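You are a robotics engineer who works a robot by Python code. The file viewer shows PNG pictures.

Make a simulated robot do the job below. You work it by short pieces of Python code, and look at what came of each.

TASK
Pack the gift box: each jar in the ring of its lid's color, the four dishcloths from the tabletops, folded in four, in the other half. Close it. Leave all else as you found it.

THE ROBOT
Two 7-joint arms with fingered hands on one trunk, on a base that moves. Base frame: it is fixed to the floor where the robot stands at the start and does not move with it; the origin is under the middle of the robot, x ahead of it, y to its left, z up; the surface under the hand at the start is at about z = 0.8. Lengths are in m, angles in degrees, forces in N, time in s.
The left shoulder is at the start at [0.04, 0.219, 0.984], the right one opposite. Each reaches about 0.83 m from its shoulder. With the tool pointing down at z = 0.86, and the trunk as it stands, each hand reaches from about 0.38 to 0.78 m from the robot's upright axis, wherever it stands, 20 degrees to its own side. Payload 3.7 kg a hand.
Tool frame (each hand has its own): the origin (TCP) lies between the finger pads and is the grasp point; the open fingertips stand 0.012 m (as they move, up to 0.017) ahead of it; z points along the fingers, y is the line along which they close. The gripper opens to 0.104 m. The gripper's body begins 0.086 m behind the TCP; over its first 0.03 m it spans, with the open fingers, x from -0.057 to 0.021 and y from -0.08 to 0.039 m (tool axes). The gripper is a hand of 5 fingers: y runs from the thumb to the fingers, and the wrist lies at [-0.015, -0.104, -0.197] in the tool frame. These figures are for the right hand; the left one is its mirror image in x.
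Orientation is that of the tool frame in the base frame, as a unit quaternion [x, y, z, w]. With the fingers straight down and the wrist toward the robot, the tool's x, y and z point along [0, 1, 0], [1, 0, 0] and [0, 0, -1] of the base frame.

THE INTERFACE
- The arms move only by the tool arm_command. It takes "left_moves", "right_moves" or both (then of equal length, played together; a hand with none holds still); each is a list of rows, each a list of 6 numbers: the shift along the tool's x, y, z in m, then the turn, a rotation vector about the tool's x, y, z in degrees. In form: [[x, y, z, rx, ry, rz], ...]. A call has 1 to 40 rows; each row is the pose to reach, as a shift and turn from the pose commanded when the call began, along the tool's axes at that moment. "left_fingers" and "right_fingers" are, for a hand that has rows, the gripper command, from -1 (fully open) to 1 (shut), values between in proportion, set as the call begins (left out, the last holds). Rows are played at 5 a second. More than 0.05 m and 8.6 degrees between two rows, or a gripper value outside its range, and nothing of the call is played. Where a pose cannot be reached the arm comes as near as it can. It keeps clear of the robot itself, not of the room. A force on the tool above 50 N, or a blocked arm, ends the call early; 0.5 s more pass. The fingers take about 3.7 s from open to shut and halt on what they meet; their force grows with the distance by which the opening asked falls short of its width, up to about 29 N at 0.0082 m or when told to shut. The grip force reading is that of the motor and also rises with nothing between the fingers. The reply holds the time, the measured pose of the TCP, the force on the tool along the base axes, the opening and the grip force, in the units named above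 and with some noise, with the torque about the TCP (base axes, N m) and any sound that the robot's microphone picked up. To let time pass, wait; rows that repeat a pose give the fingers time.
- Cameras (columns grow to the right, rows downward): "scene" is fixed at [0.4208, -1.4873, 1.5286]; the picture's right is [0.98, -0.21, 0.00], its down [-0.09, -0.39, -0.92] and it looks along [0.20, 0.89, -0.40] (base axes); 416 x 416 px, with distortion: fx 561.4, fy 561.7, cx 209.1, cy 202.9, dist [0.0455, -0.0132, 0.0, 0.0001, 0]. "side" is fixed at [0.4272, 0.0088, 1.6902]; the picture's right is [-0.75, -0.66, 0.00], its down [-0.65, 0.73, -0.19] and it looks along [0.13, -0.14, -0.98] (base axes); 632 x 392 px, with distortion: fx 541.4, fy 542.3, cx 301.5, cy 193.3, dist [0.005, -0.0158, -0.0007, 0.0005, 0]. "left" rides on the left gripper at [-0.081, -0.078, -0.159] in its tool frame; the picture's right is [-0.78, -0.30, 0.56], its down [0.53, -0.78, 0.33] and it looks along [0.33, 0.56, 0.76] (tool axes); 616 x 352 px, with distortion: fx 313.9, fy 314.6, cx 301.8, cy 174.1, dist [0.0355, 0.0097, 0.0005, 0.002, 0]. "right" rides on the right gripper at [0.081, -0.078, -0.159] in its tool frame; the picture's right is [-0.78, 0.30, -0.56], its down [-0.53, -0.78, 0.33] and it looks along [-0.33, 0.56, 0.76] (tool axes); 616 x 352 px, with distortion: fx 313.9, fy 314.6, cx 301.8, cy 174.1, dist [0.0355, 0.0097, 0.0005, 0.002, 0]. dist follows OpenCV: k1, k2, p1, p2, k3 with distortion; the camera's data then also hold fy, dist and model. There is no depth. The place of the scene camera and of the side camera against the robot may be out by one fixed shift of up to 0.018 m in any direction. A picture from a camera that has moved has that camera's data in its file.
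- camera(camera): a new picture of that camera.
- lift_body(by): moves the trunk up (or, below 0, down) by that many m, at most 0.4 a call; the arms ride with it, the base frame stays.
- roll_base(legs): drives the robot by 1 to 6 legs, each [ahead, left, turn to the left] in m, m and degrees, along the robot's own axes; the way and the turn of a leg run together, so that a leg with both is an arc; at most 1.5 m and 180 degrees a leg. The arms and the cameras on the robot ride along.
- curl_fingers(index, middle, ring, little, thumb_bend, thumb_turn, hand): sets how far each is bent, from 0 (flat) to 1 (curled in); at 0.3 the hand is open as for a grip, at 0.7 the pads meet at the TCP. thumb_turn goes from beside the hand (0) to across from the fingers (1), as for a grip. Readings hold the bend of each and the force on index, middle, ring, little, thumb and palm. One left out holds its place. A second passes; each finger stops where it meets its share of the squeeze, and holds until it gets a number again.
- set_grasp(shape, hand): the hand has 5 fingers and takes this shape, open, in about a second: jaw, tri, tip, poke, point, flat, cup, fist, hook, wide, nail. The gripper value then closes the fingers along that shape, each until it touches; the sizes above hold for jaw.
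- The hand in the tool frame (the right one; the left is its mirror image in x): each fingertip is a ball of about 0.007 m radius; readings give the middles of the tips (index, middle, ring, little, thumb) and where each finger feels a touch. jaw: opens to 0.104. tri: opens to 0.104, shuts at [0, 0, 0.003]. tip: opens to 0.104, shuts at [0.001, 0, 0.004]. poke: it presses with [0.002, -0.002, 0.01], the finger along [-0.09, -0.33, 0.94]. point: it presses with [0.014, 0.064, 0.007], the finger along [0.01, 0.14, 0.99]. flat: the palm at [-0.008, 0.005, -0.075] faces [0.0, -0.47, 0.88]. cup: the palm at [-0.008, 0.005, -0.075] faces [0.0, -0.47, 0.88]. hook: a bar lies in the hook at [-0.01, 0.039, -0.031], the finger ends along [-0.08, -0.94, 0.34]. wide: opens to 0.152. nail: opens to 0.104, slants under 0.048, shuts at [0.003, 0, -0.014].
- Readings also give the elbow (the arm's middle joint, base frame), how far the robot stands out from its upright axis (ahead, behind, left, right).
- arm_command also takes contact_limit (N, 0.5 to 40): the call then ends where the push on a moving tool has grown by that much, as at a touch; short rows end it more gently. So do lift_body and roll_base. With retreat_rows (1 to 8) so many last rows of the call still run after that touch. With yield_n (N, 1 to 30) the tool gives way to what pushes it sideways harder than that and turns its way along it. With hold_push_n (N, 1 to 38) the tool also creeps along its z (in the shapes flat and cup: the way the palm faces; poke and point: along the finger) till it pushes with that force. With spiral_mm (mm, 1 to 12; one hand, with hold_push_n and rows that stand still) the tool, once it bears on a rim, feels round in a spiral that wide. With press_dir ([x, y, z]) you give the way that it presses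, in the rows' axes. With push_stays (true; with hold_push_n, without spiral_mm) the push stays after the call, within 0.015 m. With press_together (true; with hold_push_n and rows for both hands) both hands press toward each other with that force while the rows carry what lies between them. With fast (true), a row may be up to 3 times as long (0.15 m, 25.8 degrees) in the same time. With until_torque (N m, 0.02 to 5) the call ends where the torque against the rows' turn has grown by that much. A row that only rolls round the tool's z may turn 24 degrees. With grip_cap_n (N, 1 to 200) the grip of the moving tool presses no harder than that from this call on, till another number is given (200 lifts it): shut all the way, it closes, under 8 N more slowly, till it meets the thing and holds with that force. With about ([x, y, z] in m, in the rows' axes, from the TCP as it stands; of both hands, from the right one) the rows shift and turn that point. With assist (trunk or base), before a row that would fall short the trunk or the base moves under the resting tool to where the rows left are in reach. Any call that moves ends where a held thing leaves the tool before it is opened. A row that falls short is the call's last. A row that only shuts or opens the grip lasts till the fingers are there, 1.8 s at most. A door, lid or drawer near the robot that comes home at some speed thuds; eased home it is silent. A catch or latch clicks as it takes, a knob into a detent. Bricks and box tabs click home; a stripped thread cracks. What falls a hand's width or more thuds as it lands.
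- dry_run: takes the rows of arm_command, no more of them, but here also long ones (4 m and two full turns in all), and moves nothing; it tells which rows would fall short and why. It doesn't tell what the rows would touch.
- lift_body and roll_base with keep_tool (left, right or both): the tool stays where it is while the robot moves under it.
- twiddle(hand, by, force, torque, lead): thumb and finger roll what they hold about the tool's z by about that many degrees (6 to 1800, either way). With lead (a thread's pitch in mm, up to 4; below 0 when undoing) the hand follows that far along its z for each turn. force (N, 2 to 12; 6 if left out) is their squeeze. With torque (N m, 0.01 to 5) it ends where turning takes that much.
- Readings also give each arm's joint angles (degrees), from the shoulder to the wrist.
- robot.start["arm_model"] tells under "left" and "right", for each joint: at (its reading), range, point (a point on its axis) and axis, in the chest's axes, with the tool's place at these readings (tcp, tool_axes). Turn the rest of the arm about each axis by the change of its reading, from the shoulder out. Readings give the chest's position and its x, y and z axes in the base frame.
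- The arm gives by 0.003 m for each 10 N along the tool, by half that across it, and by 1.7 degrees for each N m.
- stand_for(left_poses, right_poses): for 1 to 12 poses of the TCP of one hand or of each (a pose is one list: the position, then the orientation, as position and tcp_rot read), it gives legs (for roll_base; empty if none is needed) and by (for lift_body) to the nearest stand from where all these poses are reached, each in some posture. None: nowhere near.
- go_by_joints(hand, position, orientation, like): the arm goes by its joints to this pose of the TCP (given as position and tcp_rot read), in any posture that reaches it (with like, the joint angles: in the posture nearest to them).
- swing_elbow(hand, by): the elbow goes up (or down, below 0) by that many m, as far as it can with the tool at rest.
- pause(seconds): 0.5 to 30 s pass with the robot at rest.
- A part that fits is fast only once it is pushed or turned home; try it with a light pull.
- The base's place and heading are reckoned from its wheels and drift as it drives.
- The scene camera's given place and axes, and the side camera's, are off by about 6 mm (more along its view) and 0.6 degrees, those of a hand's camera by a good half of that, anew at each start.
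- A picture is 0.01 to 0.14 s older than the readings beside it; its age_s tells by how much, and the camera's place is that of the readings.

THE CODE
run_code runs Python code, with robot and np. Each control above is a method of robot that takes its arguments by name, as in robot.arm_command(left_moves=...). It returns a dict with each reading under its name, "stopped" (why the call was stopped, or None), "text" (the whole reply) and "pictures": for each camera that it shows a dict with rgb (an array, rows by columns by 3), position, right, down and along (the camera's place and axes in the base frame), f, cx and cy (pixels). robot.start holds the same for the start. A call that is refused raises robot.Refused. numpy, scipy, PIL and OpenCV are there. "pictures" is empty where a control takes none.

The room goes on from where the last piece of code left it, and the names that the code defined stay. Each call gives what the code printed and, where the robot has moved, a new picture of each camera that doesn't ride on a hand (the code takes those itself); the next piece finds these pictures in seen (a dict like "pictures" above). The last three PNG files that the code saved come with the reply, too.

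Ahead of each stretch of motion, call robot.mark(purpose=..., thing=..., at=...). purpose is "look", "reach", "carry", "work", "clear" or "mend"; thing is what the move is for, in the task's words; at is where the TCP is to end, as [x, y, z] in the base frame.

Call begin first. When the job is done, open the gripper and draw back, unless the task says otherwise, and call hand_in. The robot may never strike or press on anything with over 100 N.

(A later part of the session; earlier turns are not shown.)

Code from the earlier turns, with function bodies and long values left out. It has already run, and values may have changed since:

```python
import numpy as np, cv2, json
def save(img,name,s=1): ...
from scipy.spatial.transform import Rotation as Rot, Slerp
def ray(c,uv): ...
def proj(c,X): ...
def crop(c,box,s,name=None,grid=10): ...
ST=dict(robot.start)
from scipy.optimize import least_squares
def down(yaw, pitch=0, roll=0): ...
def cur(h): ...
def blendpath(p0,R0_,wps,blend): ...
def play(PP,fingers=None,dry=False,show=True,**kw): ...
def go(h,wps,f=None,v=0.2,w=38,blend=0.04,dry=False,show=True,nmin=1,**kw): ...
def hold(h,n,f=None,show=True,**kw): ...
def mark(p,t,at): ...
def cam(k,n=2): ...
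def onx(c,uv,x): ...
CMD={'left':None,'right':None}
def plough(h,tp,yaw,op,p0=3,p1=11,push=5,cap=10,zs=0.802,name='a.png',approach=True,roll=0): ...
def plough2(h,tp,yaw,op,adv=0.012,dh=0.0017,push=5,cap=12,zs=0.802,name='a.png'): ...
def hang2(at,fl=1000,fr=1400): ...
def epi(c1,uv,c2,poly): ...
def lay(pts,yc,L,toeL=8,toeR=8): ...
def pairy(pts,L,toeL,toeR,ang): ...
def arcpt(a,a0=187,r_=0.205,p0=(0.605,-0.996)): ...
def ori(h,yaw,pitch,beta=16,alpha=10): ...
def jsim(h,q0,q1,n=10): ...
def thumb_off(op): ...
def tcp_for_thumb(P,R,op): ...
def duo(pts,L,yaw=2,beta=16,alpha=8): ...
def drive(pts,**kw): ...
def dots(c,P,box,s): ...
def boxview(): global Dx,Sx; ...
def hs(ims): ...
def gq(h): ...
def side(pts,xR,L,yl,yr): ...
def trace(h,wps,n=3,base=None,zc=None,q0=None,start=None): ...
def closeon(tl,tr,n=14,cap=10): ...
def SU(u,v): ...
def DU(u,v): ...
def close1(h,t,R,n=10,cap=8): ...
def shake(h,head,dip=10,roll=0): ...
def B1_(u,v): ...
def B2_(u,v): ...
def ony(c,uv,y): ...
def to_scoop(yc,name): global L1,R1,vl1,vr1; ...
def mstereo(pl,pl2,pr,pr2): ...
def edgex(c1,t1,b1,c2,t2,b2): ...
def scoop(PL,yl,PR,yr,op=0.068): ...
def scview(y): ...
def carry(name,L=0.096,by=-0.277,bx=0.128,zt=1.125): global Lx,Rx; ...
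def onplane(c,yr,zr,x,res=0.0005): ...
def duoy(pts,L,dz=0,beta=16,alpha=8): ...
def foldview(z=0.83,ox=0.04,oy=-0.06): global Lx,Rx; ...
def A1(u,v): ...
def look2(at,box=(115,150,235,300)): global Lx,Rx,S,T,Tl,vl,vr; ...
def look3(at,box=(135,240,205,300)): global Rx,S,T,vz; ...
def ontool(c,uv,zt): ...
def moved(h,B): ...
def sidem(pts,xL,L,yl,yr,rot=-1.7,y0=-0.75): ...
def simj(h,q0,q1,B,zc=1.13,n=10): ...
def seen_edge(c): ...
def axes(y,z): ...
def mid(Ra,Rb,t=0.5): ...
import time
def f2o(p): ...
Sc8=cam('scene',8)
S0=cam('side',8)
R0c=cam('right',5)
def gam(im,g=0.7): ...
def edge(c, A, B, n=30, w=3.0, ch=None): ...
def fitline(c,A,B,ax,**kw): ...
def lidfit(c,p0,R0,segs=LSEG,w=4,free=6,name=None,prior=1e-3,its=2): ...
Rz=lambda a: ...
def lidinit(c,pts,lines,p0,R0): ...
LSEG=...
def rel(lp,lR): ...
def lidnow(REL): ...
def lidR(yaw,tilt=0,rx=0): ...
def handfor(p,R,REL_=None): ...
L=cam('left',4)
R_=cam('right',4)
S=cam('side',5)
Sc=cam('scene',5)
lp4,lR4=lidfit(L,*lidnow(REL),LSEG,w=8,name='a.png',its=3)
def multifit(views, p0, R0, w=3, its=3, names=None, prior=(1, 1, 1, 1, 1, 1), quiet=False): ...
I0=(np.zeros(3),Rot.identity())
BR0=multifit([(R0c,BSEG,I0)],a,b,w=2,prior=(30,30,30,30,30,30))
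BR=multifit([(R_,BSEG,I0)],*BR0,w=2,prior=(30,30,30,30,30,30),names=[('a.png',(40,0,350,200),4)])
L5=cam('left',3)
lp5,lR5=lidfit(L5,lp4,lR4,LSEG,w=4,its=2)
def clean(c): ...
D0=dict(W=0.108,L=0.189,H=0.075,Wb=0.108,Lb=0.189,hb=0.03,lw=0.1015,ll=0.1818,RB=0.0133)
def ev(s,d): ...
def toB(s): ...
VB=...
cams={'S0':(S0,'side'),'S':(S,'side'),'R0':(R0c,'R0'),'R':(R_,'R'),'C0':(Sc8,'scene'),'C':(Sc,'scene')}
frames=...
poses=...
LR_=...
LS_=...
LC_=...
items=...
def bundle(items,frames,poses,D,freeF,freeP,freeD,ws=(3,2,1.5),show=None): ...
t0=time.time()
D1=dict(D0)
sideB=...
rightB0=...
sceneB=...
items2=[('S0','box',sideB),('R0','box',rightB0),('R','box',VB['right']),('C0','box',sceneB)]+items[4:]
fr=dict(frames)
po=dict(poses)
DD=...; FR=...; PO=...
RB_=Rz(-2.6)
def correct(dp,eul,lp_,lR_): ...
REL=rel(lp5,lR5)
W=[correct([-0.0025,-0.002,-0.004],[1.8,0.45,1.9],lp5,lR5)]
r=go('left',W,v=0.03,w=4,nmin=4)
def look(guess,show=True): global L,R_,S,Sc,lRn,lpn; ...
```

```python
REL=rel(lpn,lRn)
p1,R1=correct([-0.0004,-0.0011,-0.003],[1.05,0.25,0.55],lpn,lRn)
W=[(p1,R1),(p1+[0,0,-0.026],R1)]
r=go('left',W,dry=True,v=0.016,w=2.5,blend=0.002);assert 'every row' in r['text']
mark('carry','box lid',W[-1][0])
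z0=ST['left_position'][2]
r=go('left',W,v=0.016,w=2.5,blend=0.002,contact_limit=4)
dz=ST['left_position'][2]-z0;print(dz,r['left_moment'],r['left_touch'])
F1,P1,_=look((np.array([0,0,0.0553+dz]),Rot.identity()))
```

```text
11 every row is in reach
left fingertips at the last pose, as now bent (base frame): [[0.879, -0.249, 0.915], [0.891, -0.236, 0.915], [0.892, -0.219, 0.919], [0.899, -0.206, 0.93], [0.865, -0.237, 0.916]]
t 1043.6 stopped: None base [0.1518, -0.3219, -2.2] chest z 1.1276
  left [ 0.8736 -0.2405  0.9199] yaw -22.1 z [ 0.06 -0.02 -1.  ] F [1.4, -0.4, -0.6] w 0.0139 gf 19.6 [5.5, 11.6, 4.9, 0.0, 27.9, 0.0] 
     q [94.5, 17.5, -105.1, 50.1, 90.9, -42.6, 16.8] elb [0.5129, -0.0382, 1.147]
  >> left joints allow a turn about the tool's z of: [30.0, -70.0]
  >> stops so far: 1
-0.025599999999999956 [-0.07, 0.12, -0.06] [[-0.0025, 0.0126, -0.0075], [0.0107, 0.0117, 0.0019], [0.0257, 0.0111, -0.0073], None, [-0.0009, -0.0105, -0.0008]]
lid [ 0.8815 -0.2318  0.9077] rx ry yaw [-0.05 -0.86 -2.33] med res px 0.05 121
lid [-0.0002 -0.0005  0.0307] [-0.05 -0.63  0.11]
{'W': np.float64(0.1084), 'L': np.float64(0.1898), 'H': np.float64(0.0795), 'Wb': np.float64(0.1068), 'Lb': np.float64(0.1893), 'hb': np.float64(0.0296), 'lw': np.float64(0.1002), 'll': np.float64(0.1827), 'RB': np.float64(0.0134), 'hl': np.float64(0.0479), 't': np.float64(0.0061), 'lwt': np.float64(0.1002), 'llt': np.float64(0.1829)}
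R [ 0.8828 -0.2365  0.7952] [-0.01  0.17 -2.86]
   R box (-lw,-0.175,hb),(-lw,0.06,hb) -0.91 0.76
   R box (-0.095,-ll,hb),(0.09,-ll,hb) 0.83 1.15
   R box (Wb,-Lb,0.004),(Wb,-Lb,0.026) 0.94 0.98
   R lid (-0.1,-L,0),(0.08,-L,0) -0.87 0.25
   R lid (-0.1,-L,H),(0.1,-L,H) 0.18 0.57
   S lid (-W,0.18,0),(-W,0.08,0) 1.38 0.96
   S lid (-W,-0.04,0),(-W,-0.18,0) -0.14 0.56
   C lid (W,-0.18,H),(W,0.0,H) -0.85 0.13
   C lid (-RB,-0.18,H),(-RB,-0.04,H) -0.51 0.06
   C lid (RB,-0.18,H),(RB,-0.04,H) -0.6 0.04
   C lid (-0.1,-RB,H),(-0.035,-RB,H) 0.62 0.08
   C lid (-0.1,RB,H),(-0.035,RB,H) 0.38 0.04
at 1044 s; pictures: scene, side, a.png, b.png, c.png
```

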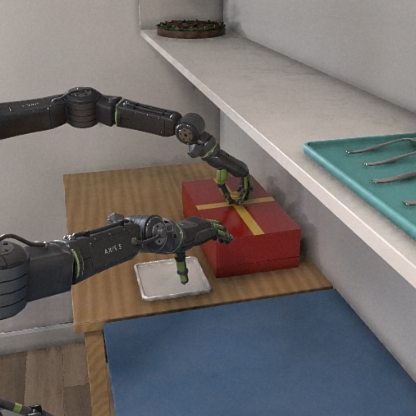

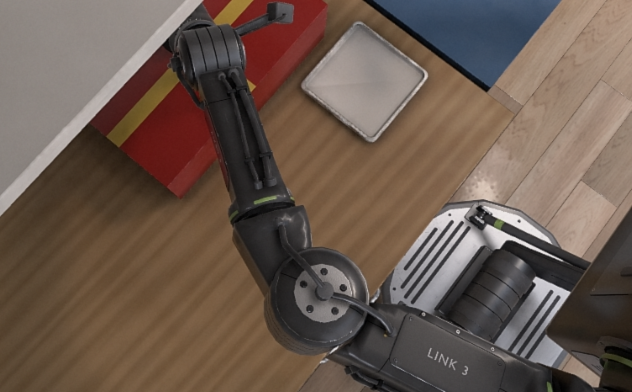

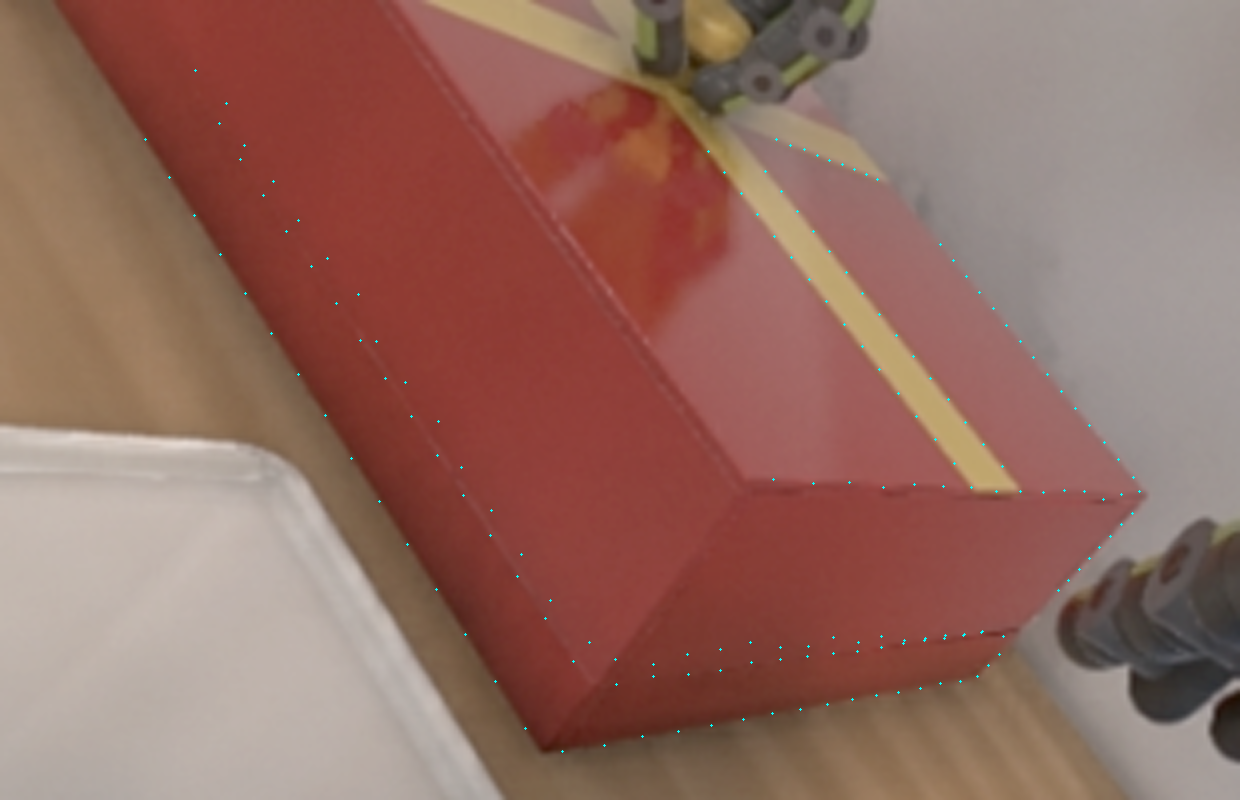

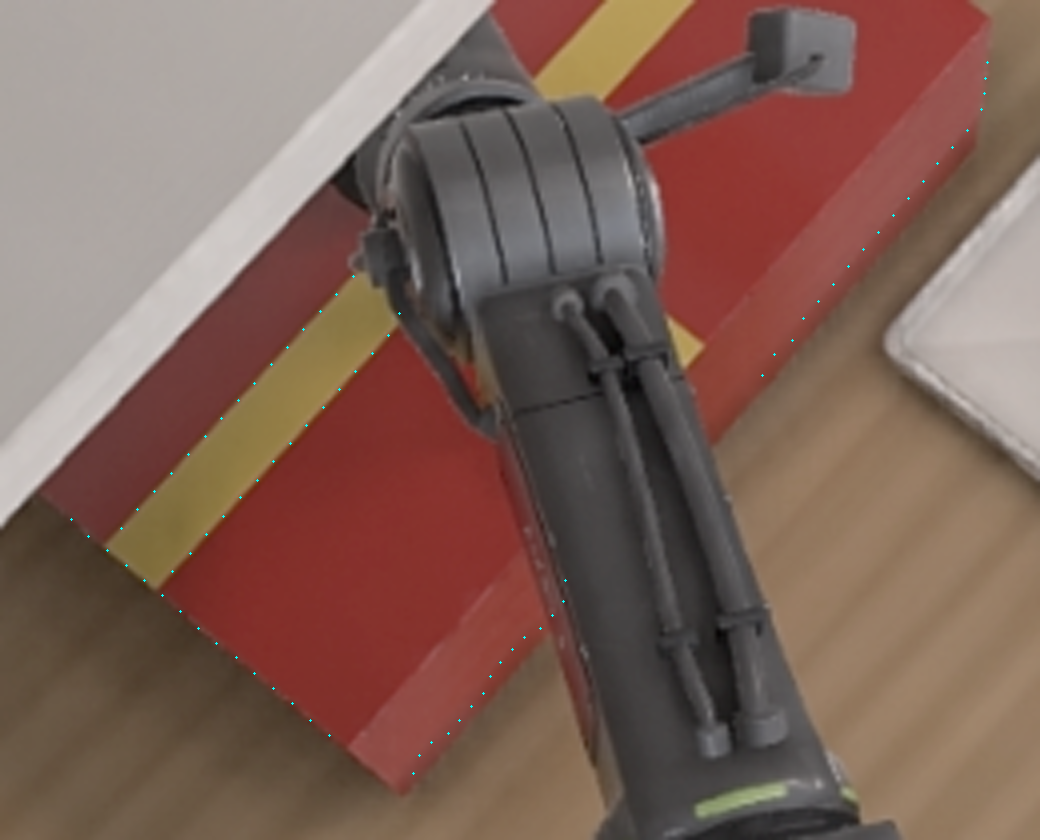

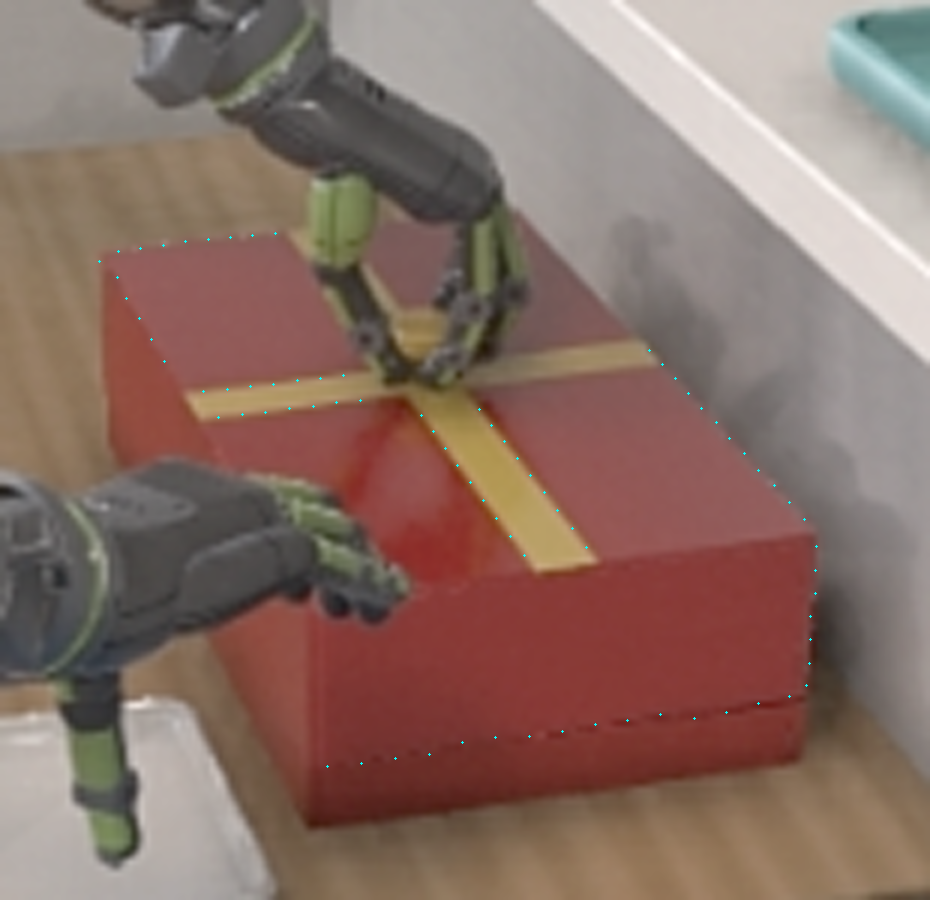

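```python
REL=rel(lpn,lRn)
p,R=cur('left');mark('work','box lid',p+[0,0,-0.003])
r=hold('left',7,hold_push_n=12,press_dir=[float(a) for a in R.inv().apply([0,0,-1])]);CMD['left']=None
print(r['left_moment'],r['left_touch'])
L=cam('left',3);R_=cam('right',4);Sc=cam('scene',8);lpn,lRn=lidfit(L,*lidnow(REL),LSEG,w=6,its=3)
save(gam(crop(R_,(40,0,350,200),4,grid=0)),'a.png');save(gam(crop(Sc,(165,140,320,290),6,grid=0)),'b.png')
```

```text
t 1045.2 stopped: None base [0.1518, -0.3219, -2.2] chest z 1.1277
  left [ 0.8732 -0.2408  0.9189] yaw -22.2 z [ 0.06 -0.02 -1.  ] F [1.4, -0.2, 8.7] w 0.0139 gf 20.4 [8.1, 12.6, 5.2, 0.0, 35.5, 0.0] 
     q [94.1, 17.2, -104.6, 49.2, 91.2, -42.7, 15.9] elb [0.514, -0.04, 1.145]
  >> left joints allow a turn about the tool's z of: [30.0, -70.0]
  >> stops so far: 1
[0.04, 0.34, -0.13] [[-0.0028, 0.0121, -0.007], [0.0103, 0.0127, 0.0003], [0.0246, 0.011, -0.007], None, [-0.0009, -0.0101, 0.0035]]
lid [ 0.8815 -0.232   0.9066] rx ry yaw [ 0.01 -0.31 -2.52] med res px 0.05 121
at 1045 s; pictures: scene, side, a.png, b.png
```

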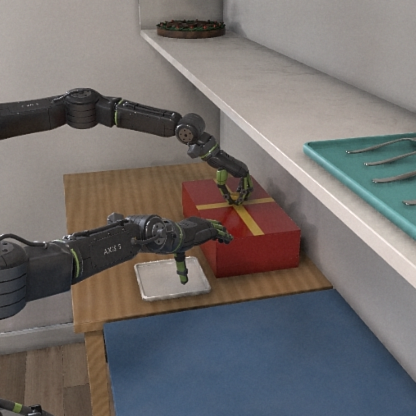

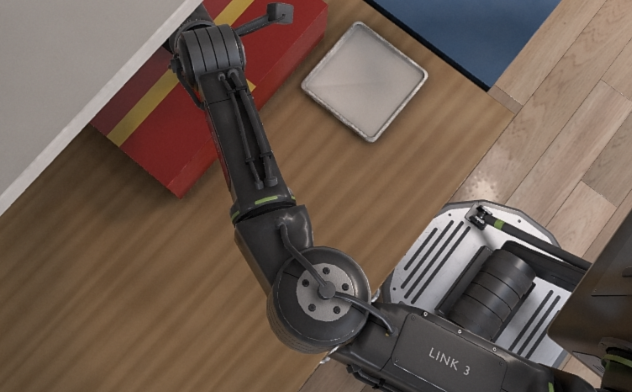

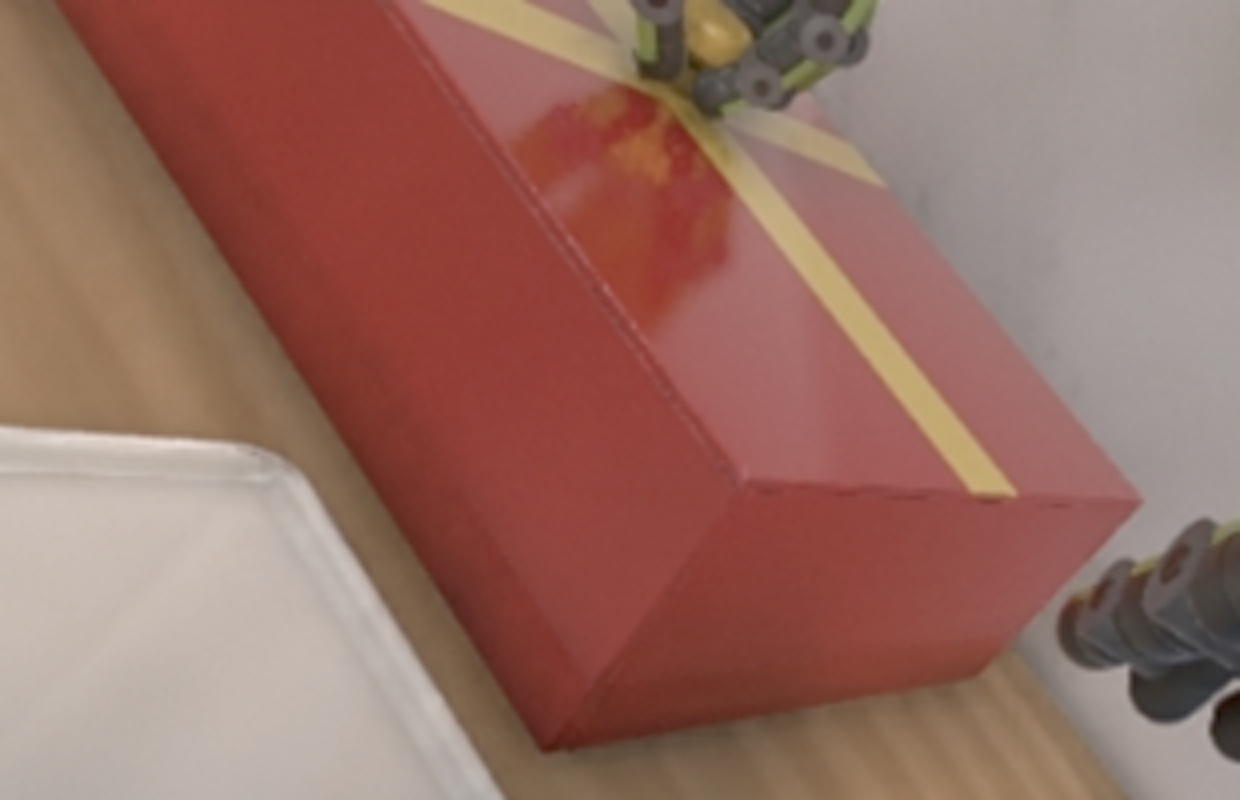

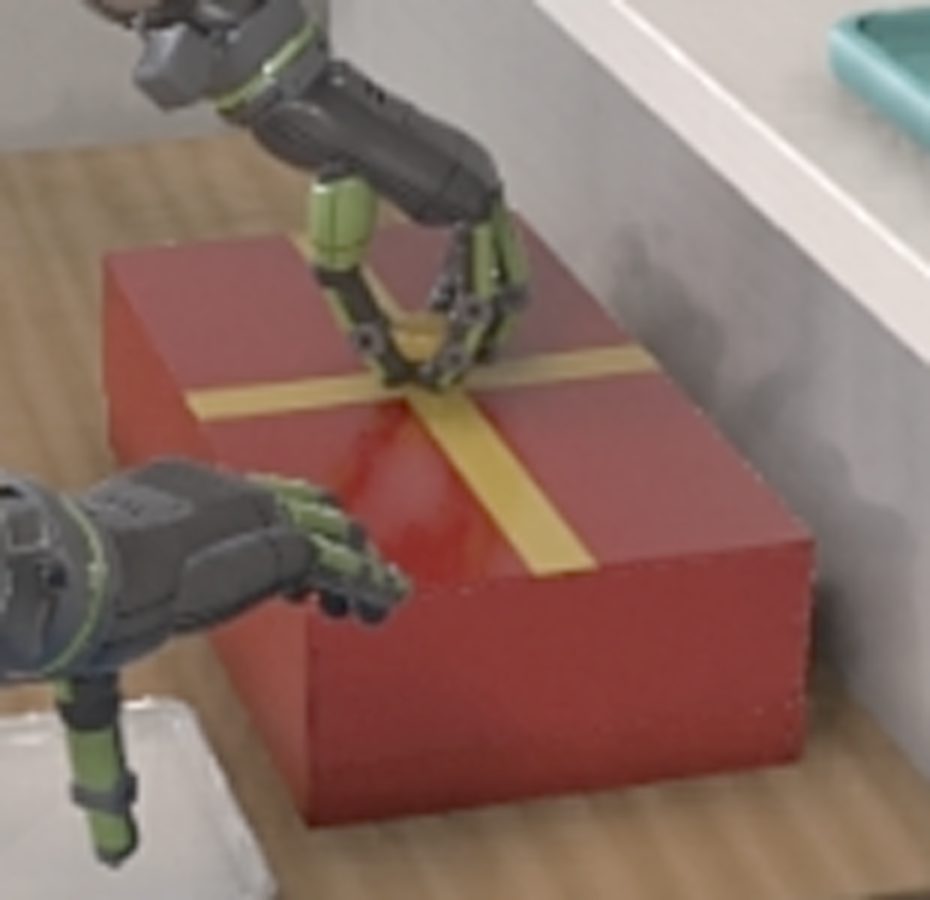

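```python
p,R=cur('left');pr,Rr=cur('right')
rows=[(p+[0,0,d],R) for d in (0.001,0.002,0.003,0.004,0.005,0.006,0.008,0.012,0.02,0.03)]
ps=p+[0,0,0.03];pe=np.array([0.60,-0.10,1.0]);Re=down(-18,6)
X,Rs=blendpath(ps,R,[(p+[-0.01,0.003,0.055],down(-21,7)),(pe,Re)],0.02)
s=np.r_[0,np.cumsum(np.linalg.norm(np.diff(X,axis=0),axis=1))]
st=np.array([0.015,0.022,0.03,0.036,0.04,0.04,0.04,0.036,0.03,0.02,0.012,0.005]);cs=np.cumsum(st)/st.sum()
for t in cs:
    i=min(len(X)-1,int(np.searchsorted(s,t*s[-1])));rows.append((X[i],Rs[i]))
pre=np.array([0.60,-0.57,0.99]);Rre=down(25,15)
rr=[(pr,Rr)]*10+[(pr+(pre-pr)*t,mid(Rr,Rre,min(1,t))) for t in cs]
PP={'left':rows,'right':rr}
for a,b in rows[8:]: print(a.round(3),(a+b.apply([0.015,-0.104,-0.197])).round(3))
r=play(PP,dry=True);assert 'every row' in r['text']
mark('clear','box lid',pe)
r=play(PP,{'left':-1,'right':-1})
L=cam('left',3);R_=cam('right',3);S=cam('side',4);Sc=cam('scene',6)
save(gam(S['rgb']),'a.png',2);save(gam(Sc['rgb']),'b.png',2.5);save(gam(np.vstack([L['rgb'],R_['rgb']])),'c.png',2)
```

```text
[ 0.873 -0.241  0.939] [ 0.771 -0.184  1.129]
[ 0.873 -0.241  0.949] [ 0.771 -0.184  1.139]
[ 0.868 -0.239  0.963] [ 0.759 -0.181  1.149]
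[ 0.851 -0.231  0.975] [ 0.738 -0.172  1.158]
[ 0.825 -0.218  0.978] [ 0.712 -0.159  1.161]
[ 0.793 -0.201  0.981] [ 0.68  -0.144  1.164]
[ 0.759 -0.183  0.984] [ 0.646 -0.127  1.168]
[ 0.724 -0.165  0.988] [ 0.61  -0.109  1.172]
[ 0.689 -0.147  0.991] [ 0.576 -0.092  1.175]
[ 0.658 -0.13   0.994] [ 0.545 -0.076  1.179]
[ 0.632 -0.117  0.997] [ 0.518 -0.063  1.182]
[ 0.614 -0.108  0.999] [ 0.501 -0.055  1.183]
[ 0.604 -0.102  1.   ] [ 0.491 -0.049  1.185]
[ 0.6 -0.1  1. ] [ 0.487 -0.047  1.185]
22 every row is in reach
left fingertips at the last pose, as now bent (base frame): [[0.606, -0.108, 0.989], [0.617, -0.096, 0.99], [0.615, -0.076, 0.993], [0.62, -0.063, 1.004], [0.591, -0.098, 0.989]]
right fingertips at the last pose, as now bent (base frame): [[0.649, -0.54, 1.002], [0.657, -0.556, 1.001], [0.663, -0.571, 1.005], [0.663, -0.588, 1.023], [0.547, -0.594, 0.973]]
t 1050.6 stopped: None base [0.1518, -0.3219, -2.2] chest z 1.1271
  left [ 0.5994 -0.1003  0.9909] yaw -17.8 z [ 0.1  -0.03 -0.99] F [0.4, -0.2, -0.1] w 0.0944 gf 0.1 [0.0, 0.0, 0.1, 0.0, 0.0, 0.1] 
     q [118.8, 73.3, -111.0, 130.7, 69.4, -58.4, 49.3] elb [0.313, 0.1909, 1.1738]
  right [ 0.5986 -0.5704  0.9899] yaw 25.4 z [ 0.23  0.11 -0.97] F [0.4, -0.3, -1.0] w 0.0983 gf 0.0 [0.1, 0.0, 0.1, 0.0, 0.0, 0.0] 
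     q [101.7, 78.7, -96.9, 128.6, 69.5, -45.1, 32.5] elb [0.255, -0.8521, 1.1419]
  >> left joints allow a turn about the tool's z of: [210.0, -120.0]
  >> right joints allow a turn about the tool's z of: [130.0, -200.0]
  >> stops so far: 1
at 1052 s; pictures: scene, side, a.png, b.png, c.png
```

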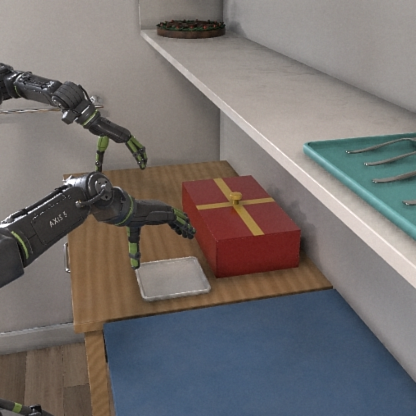

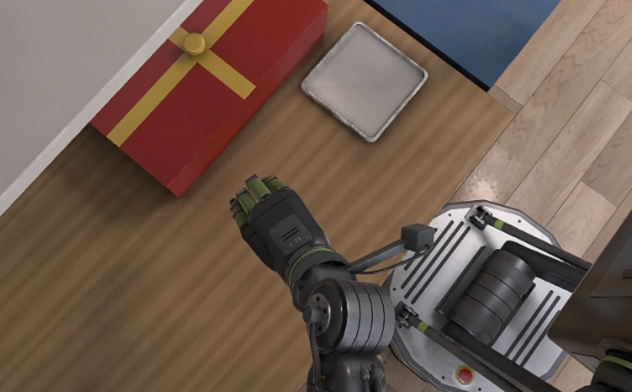

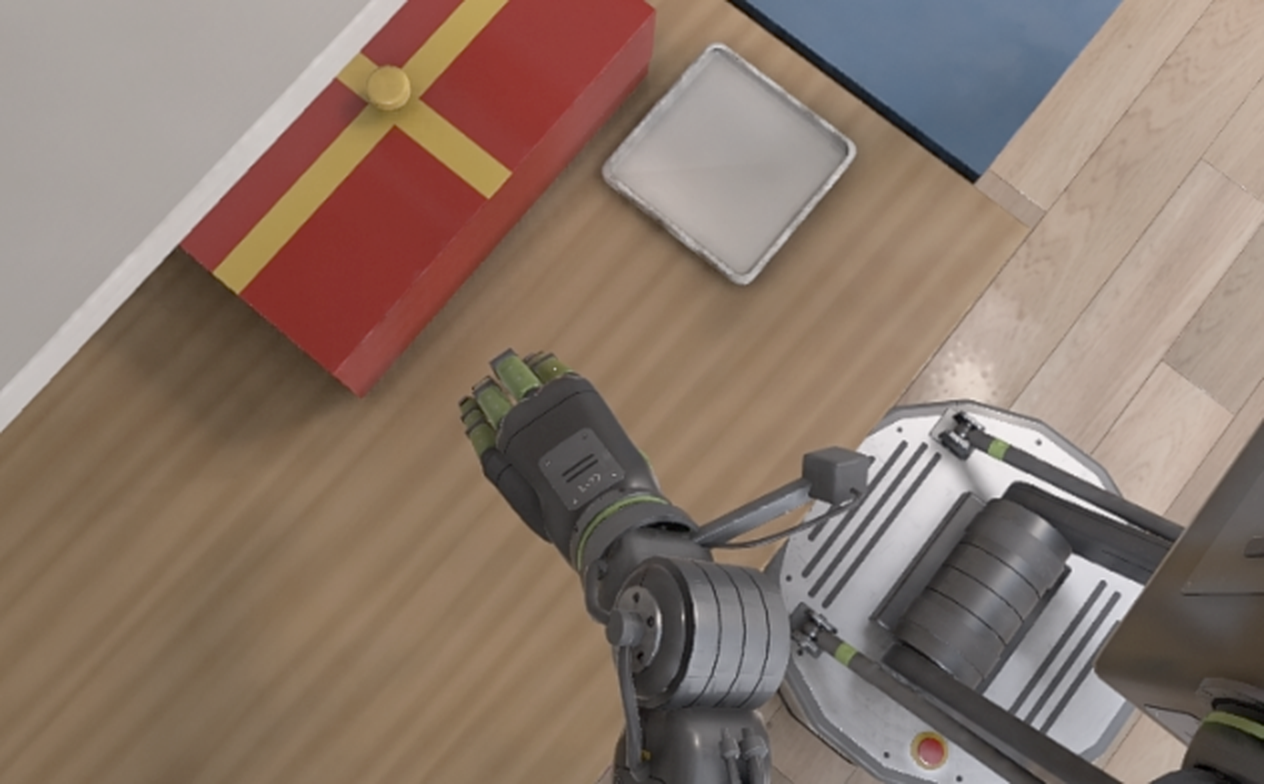

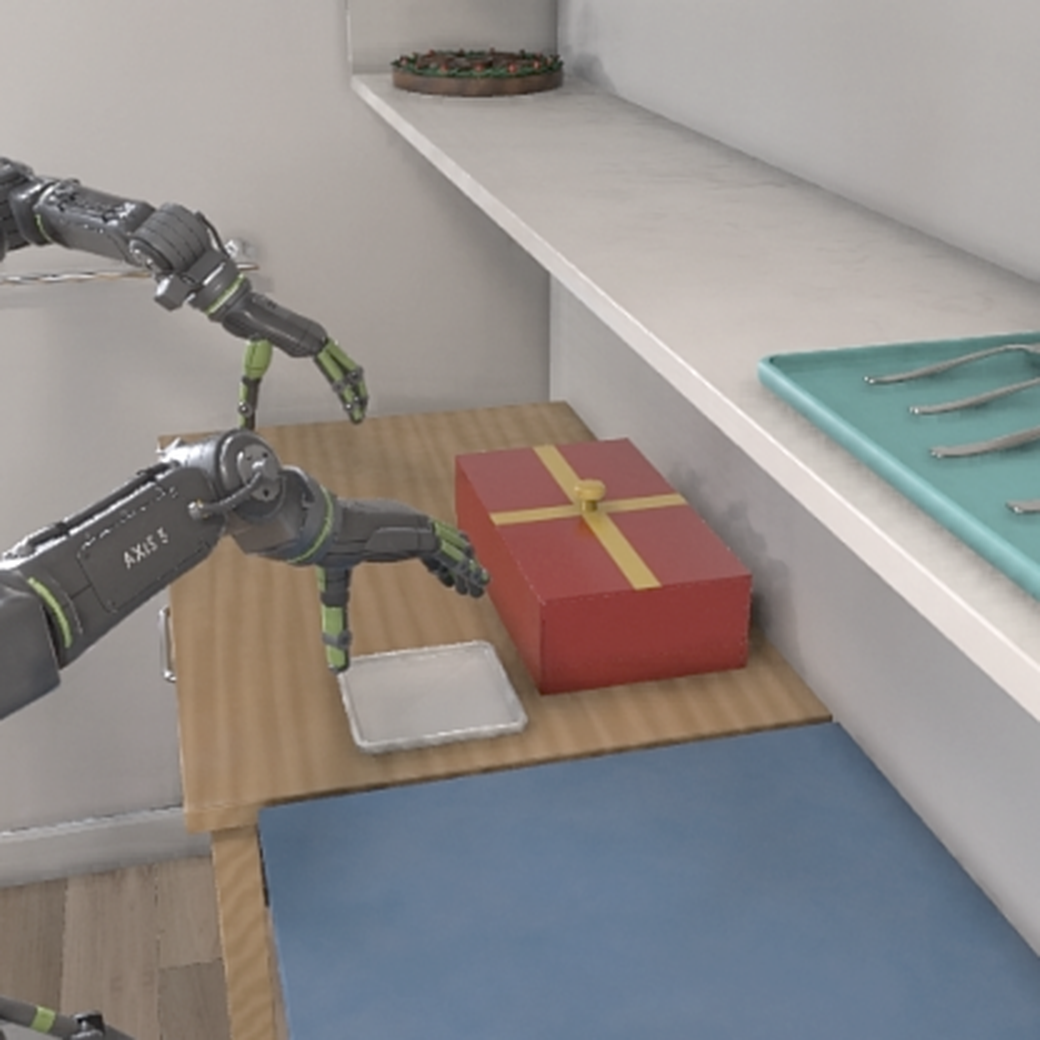

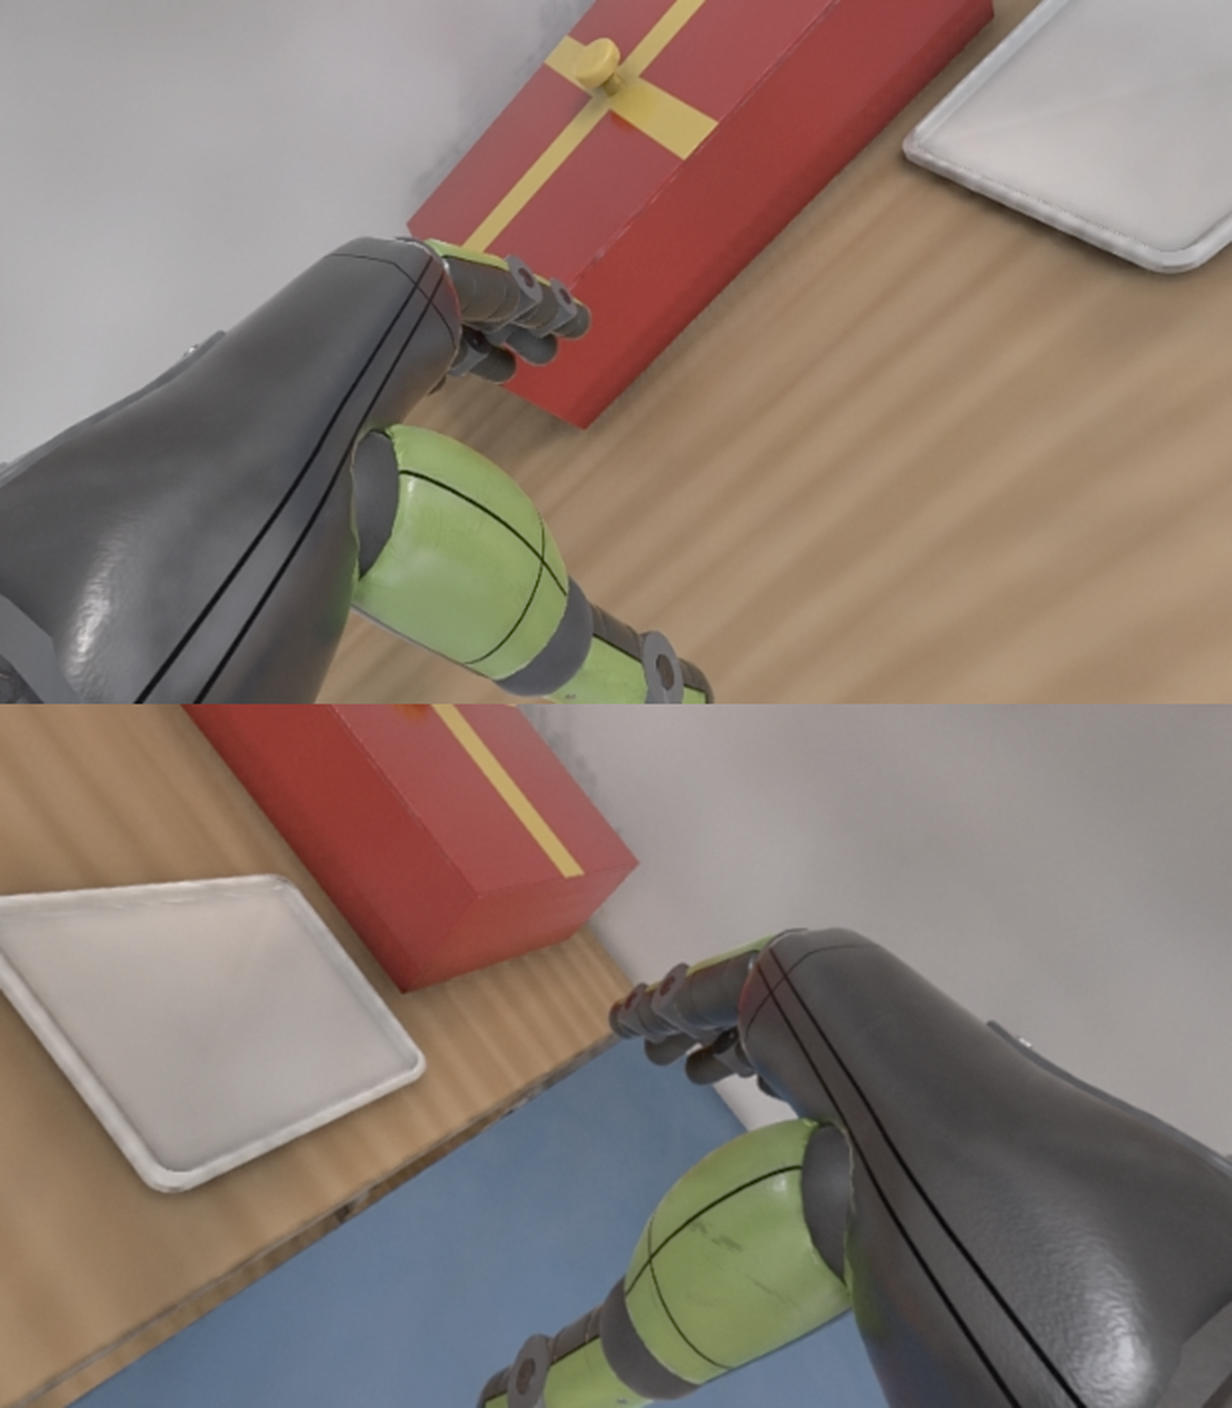

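```python
P0=robot.start['pictures']
save(gam(np.hstack([P0['scene']['rgb'],Sc['rgb']])),'a.png',1.7);save(gam(np.vstack([P0['side']['rgb'],S['rgb']])),'b.png',1.6)
```

```text
at 1052 s; pictures: a.png, b.png
```

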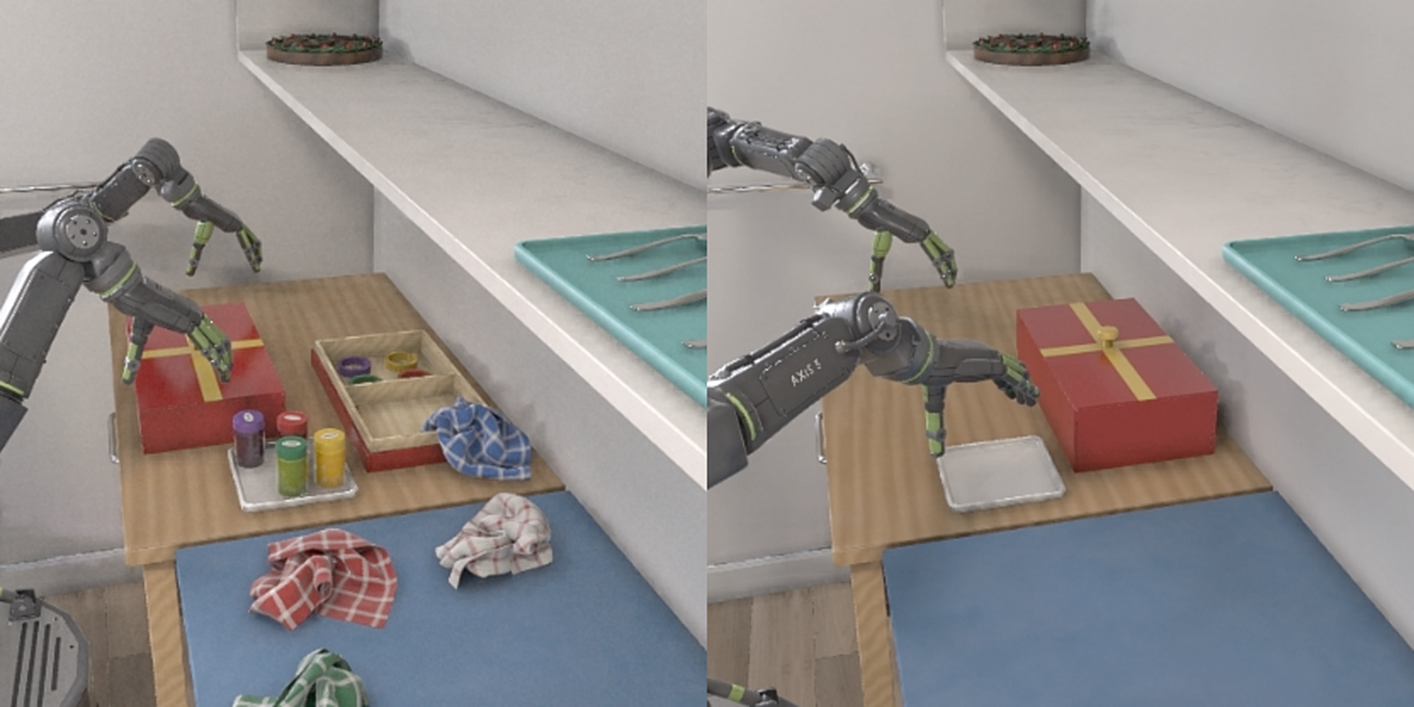

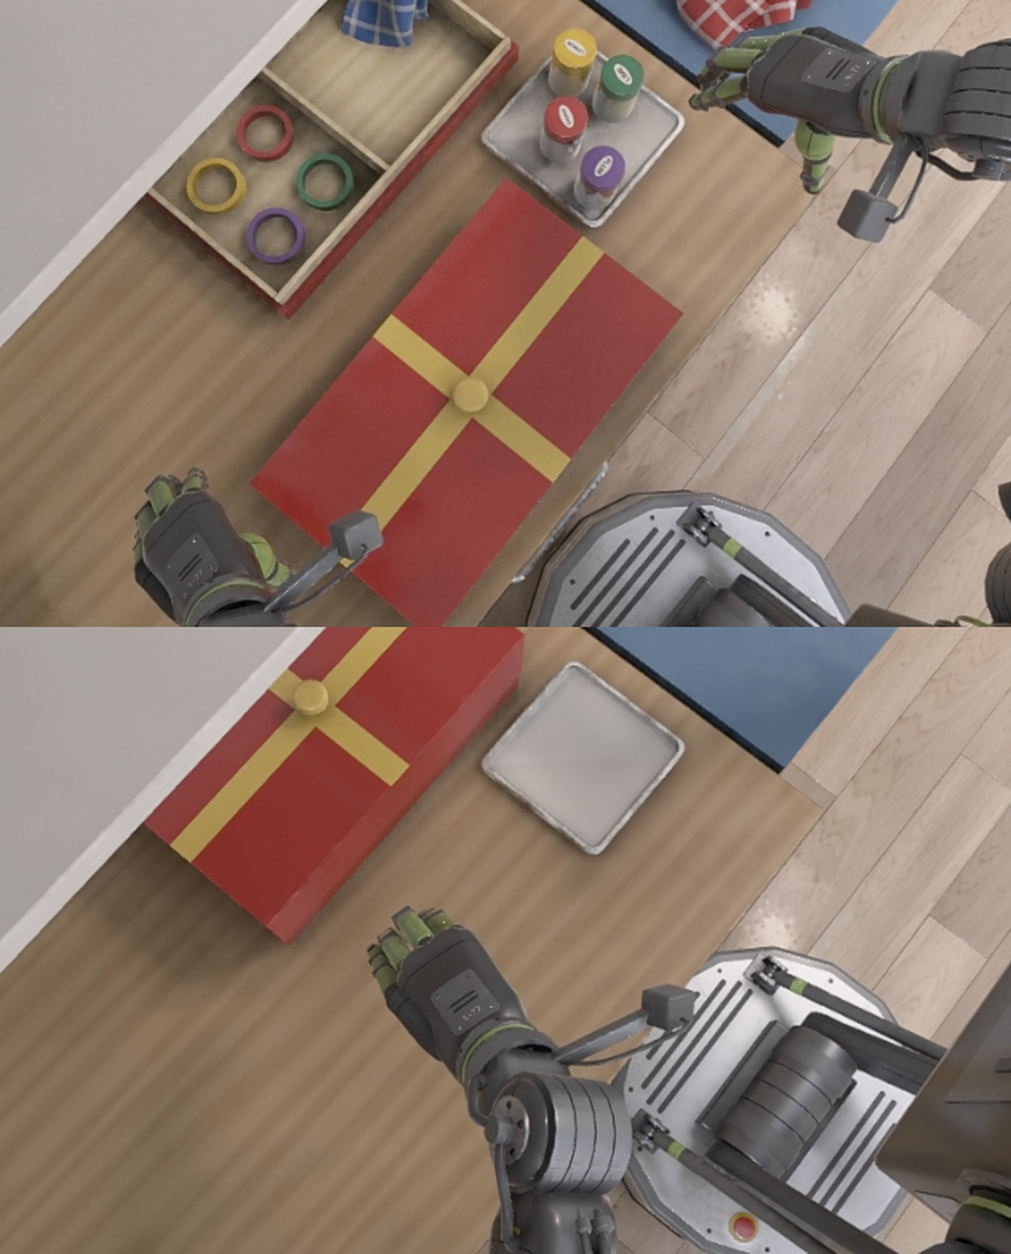

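Request:
hand_in()

```text
Handed in.
```

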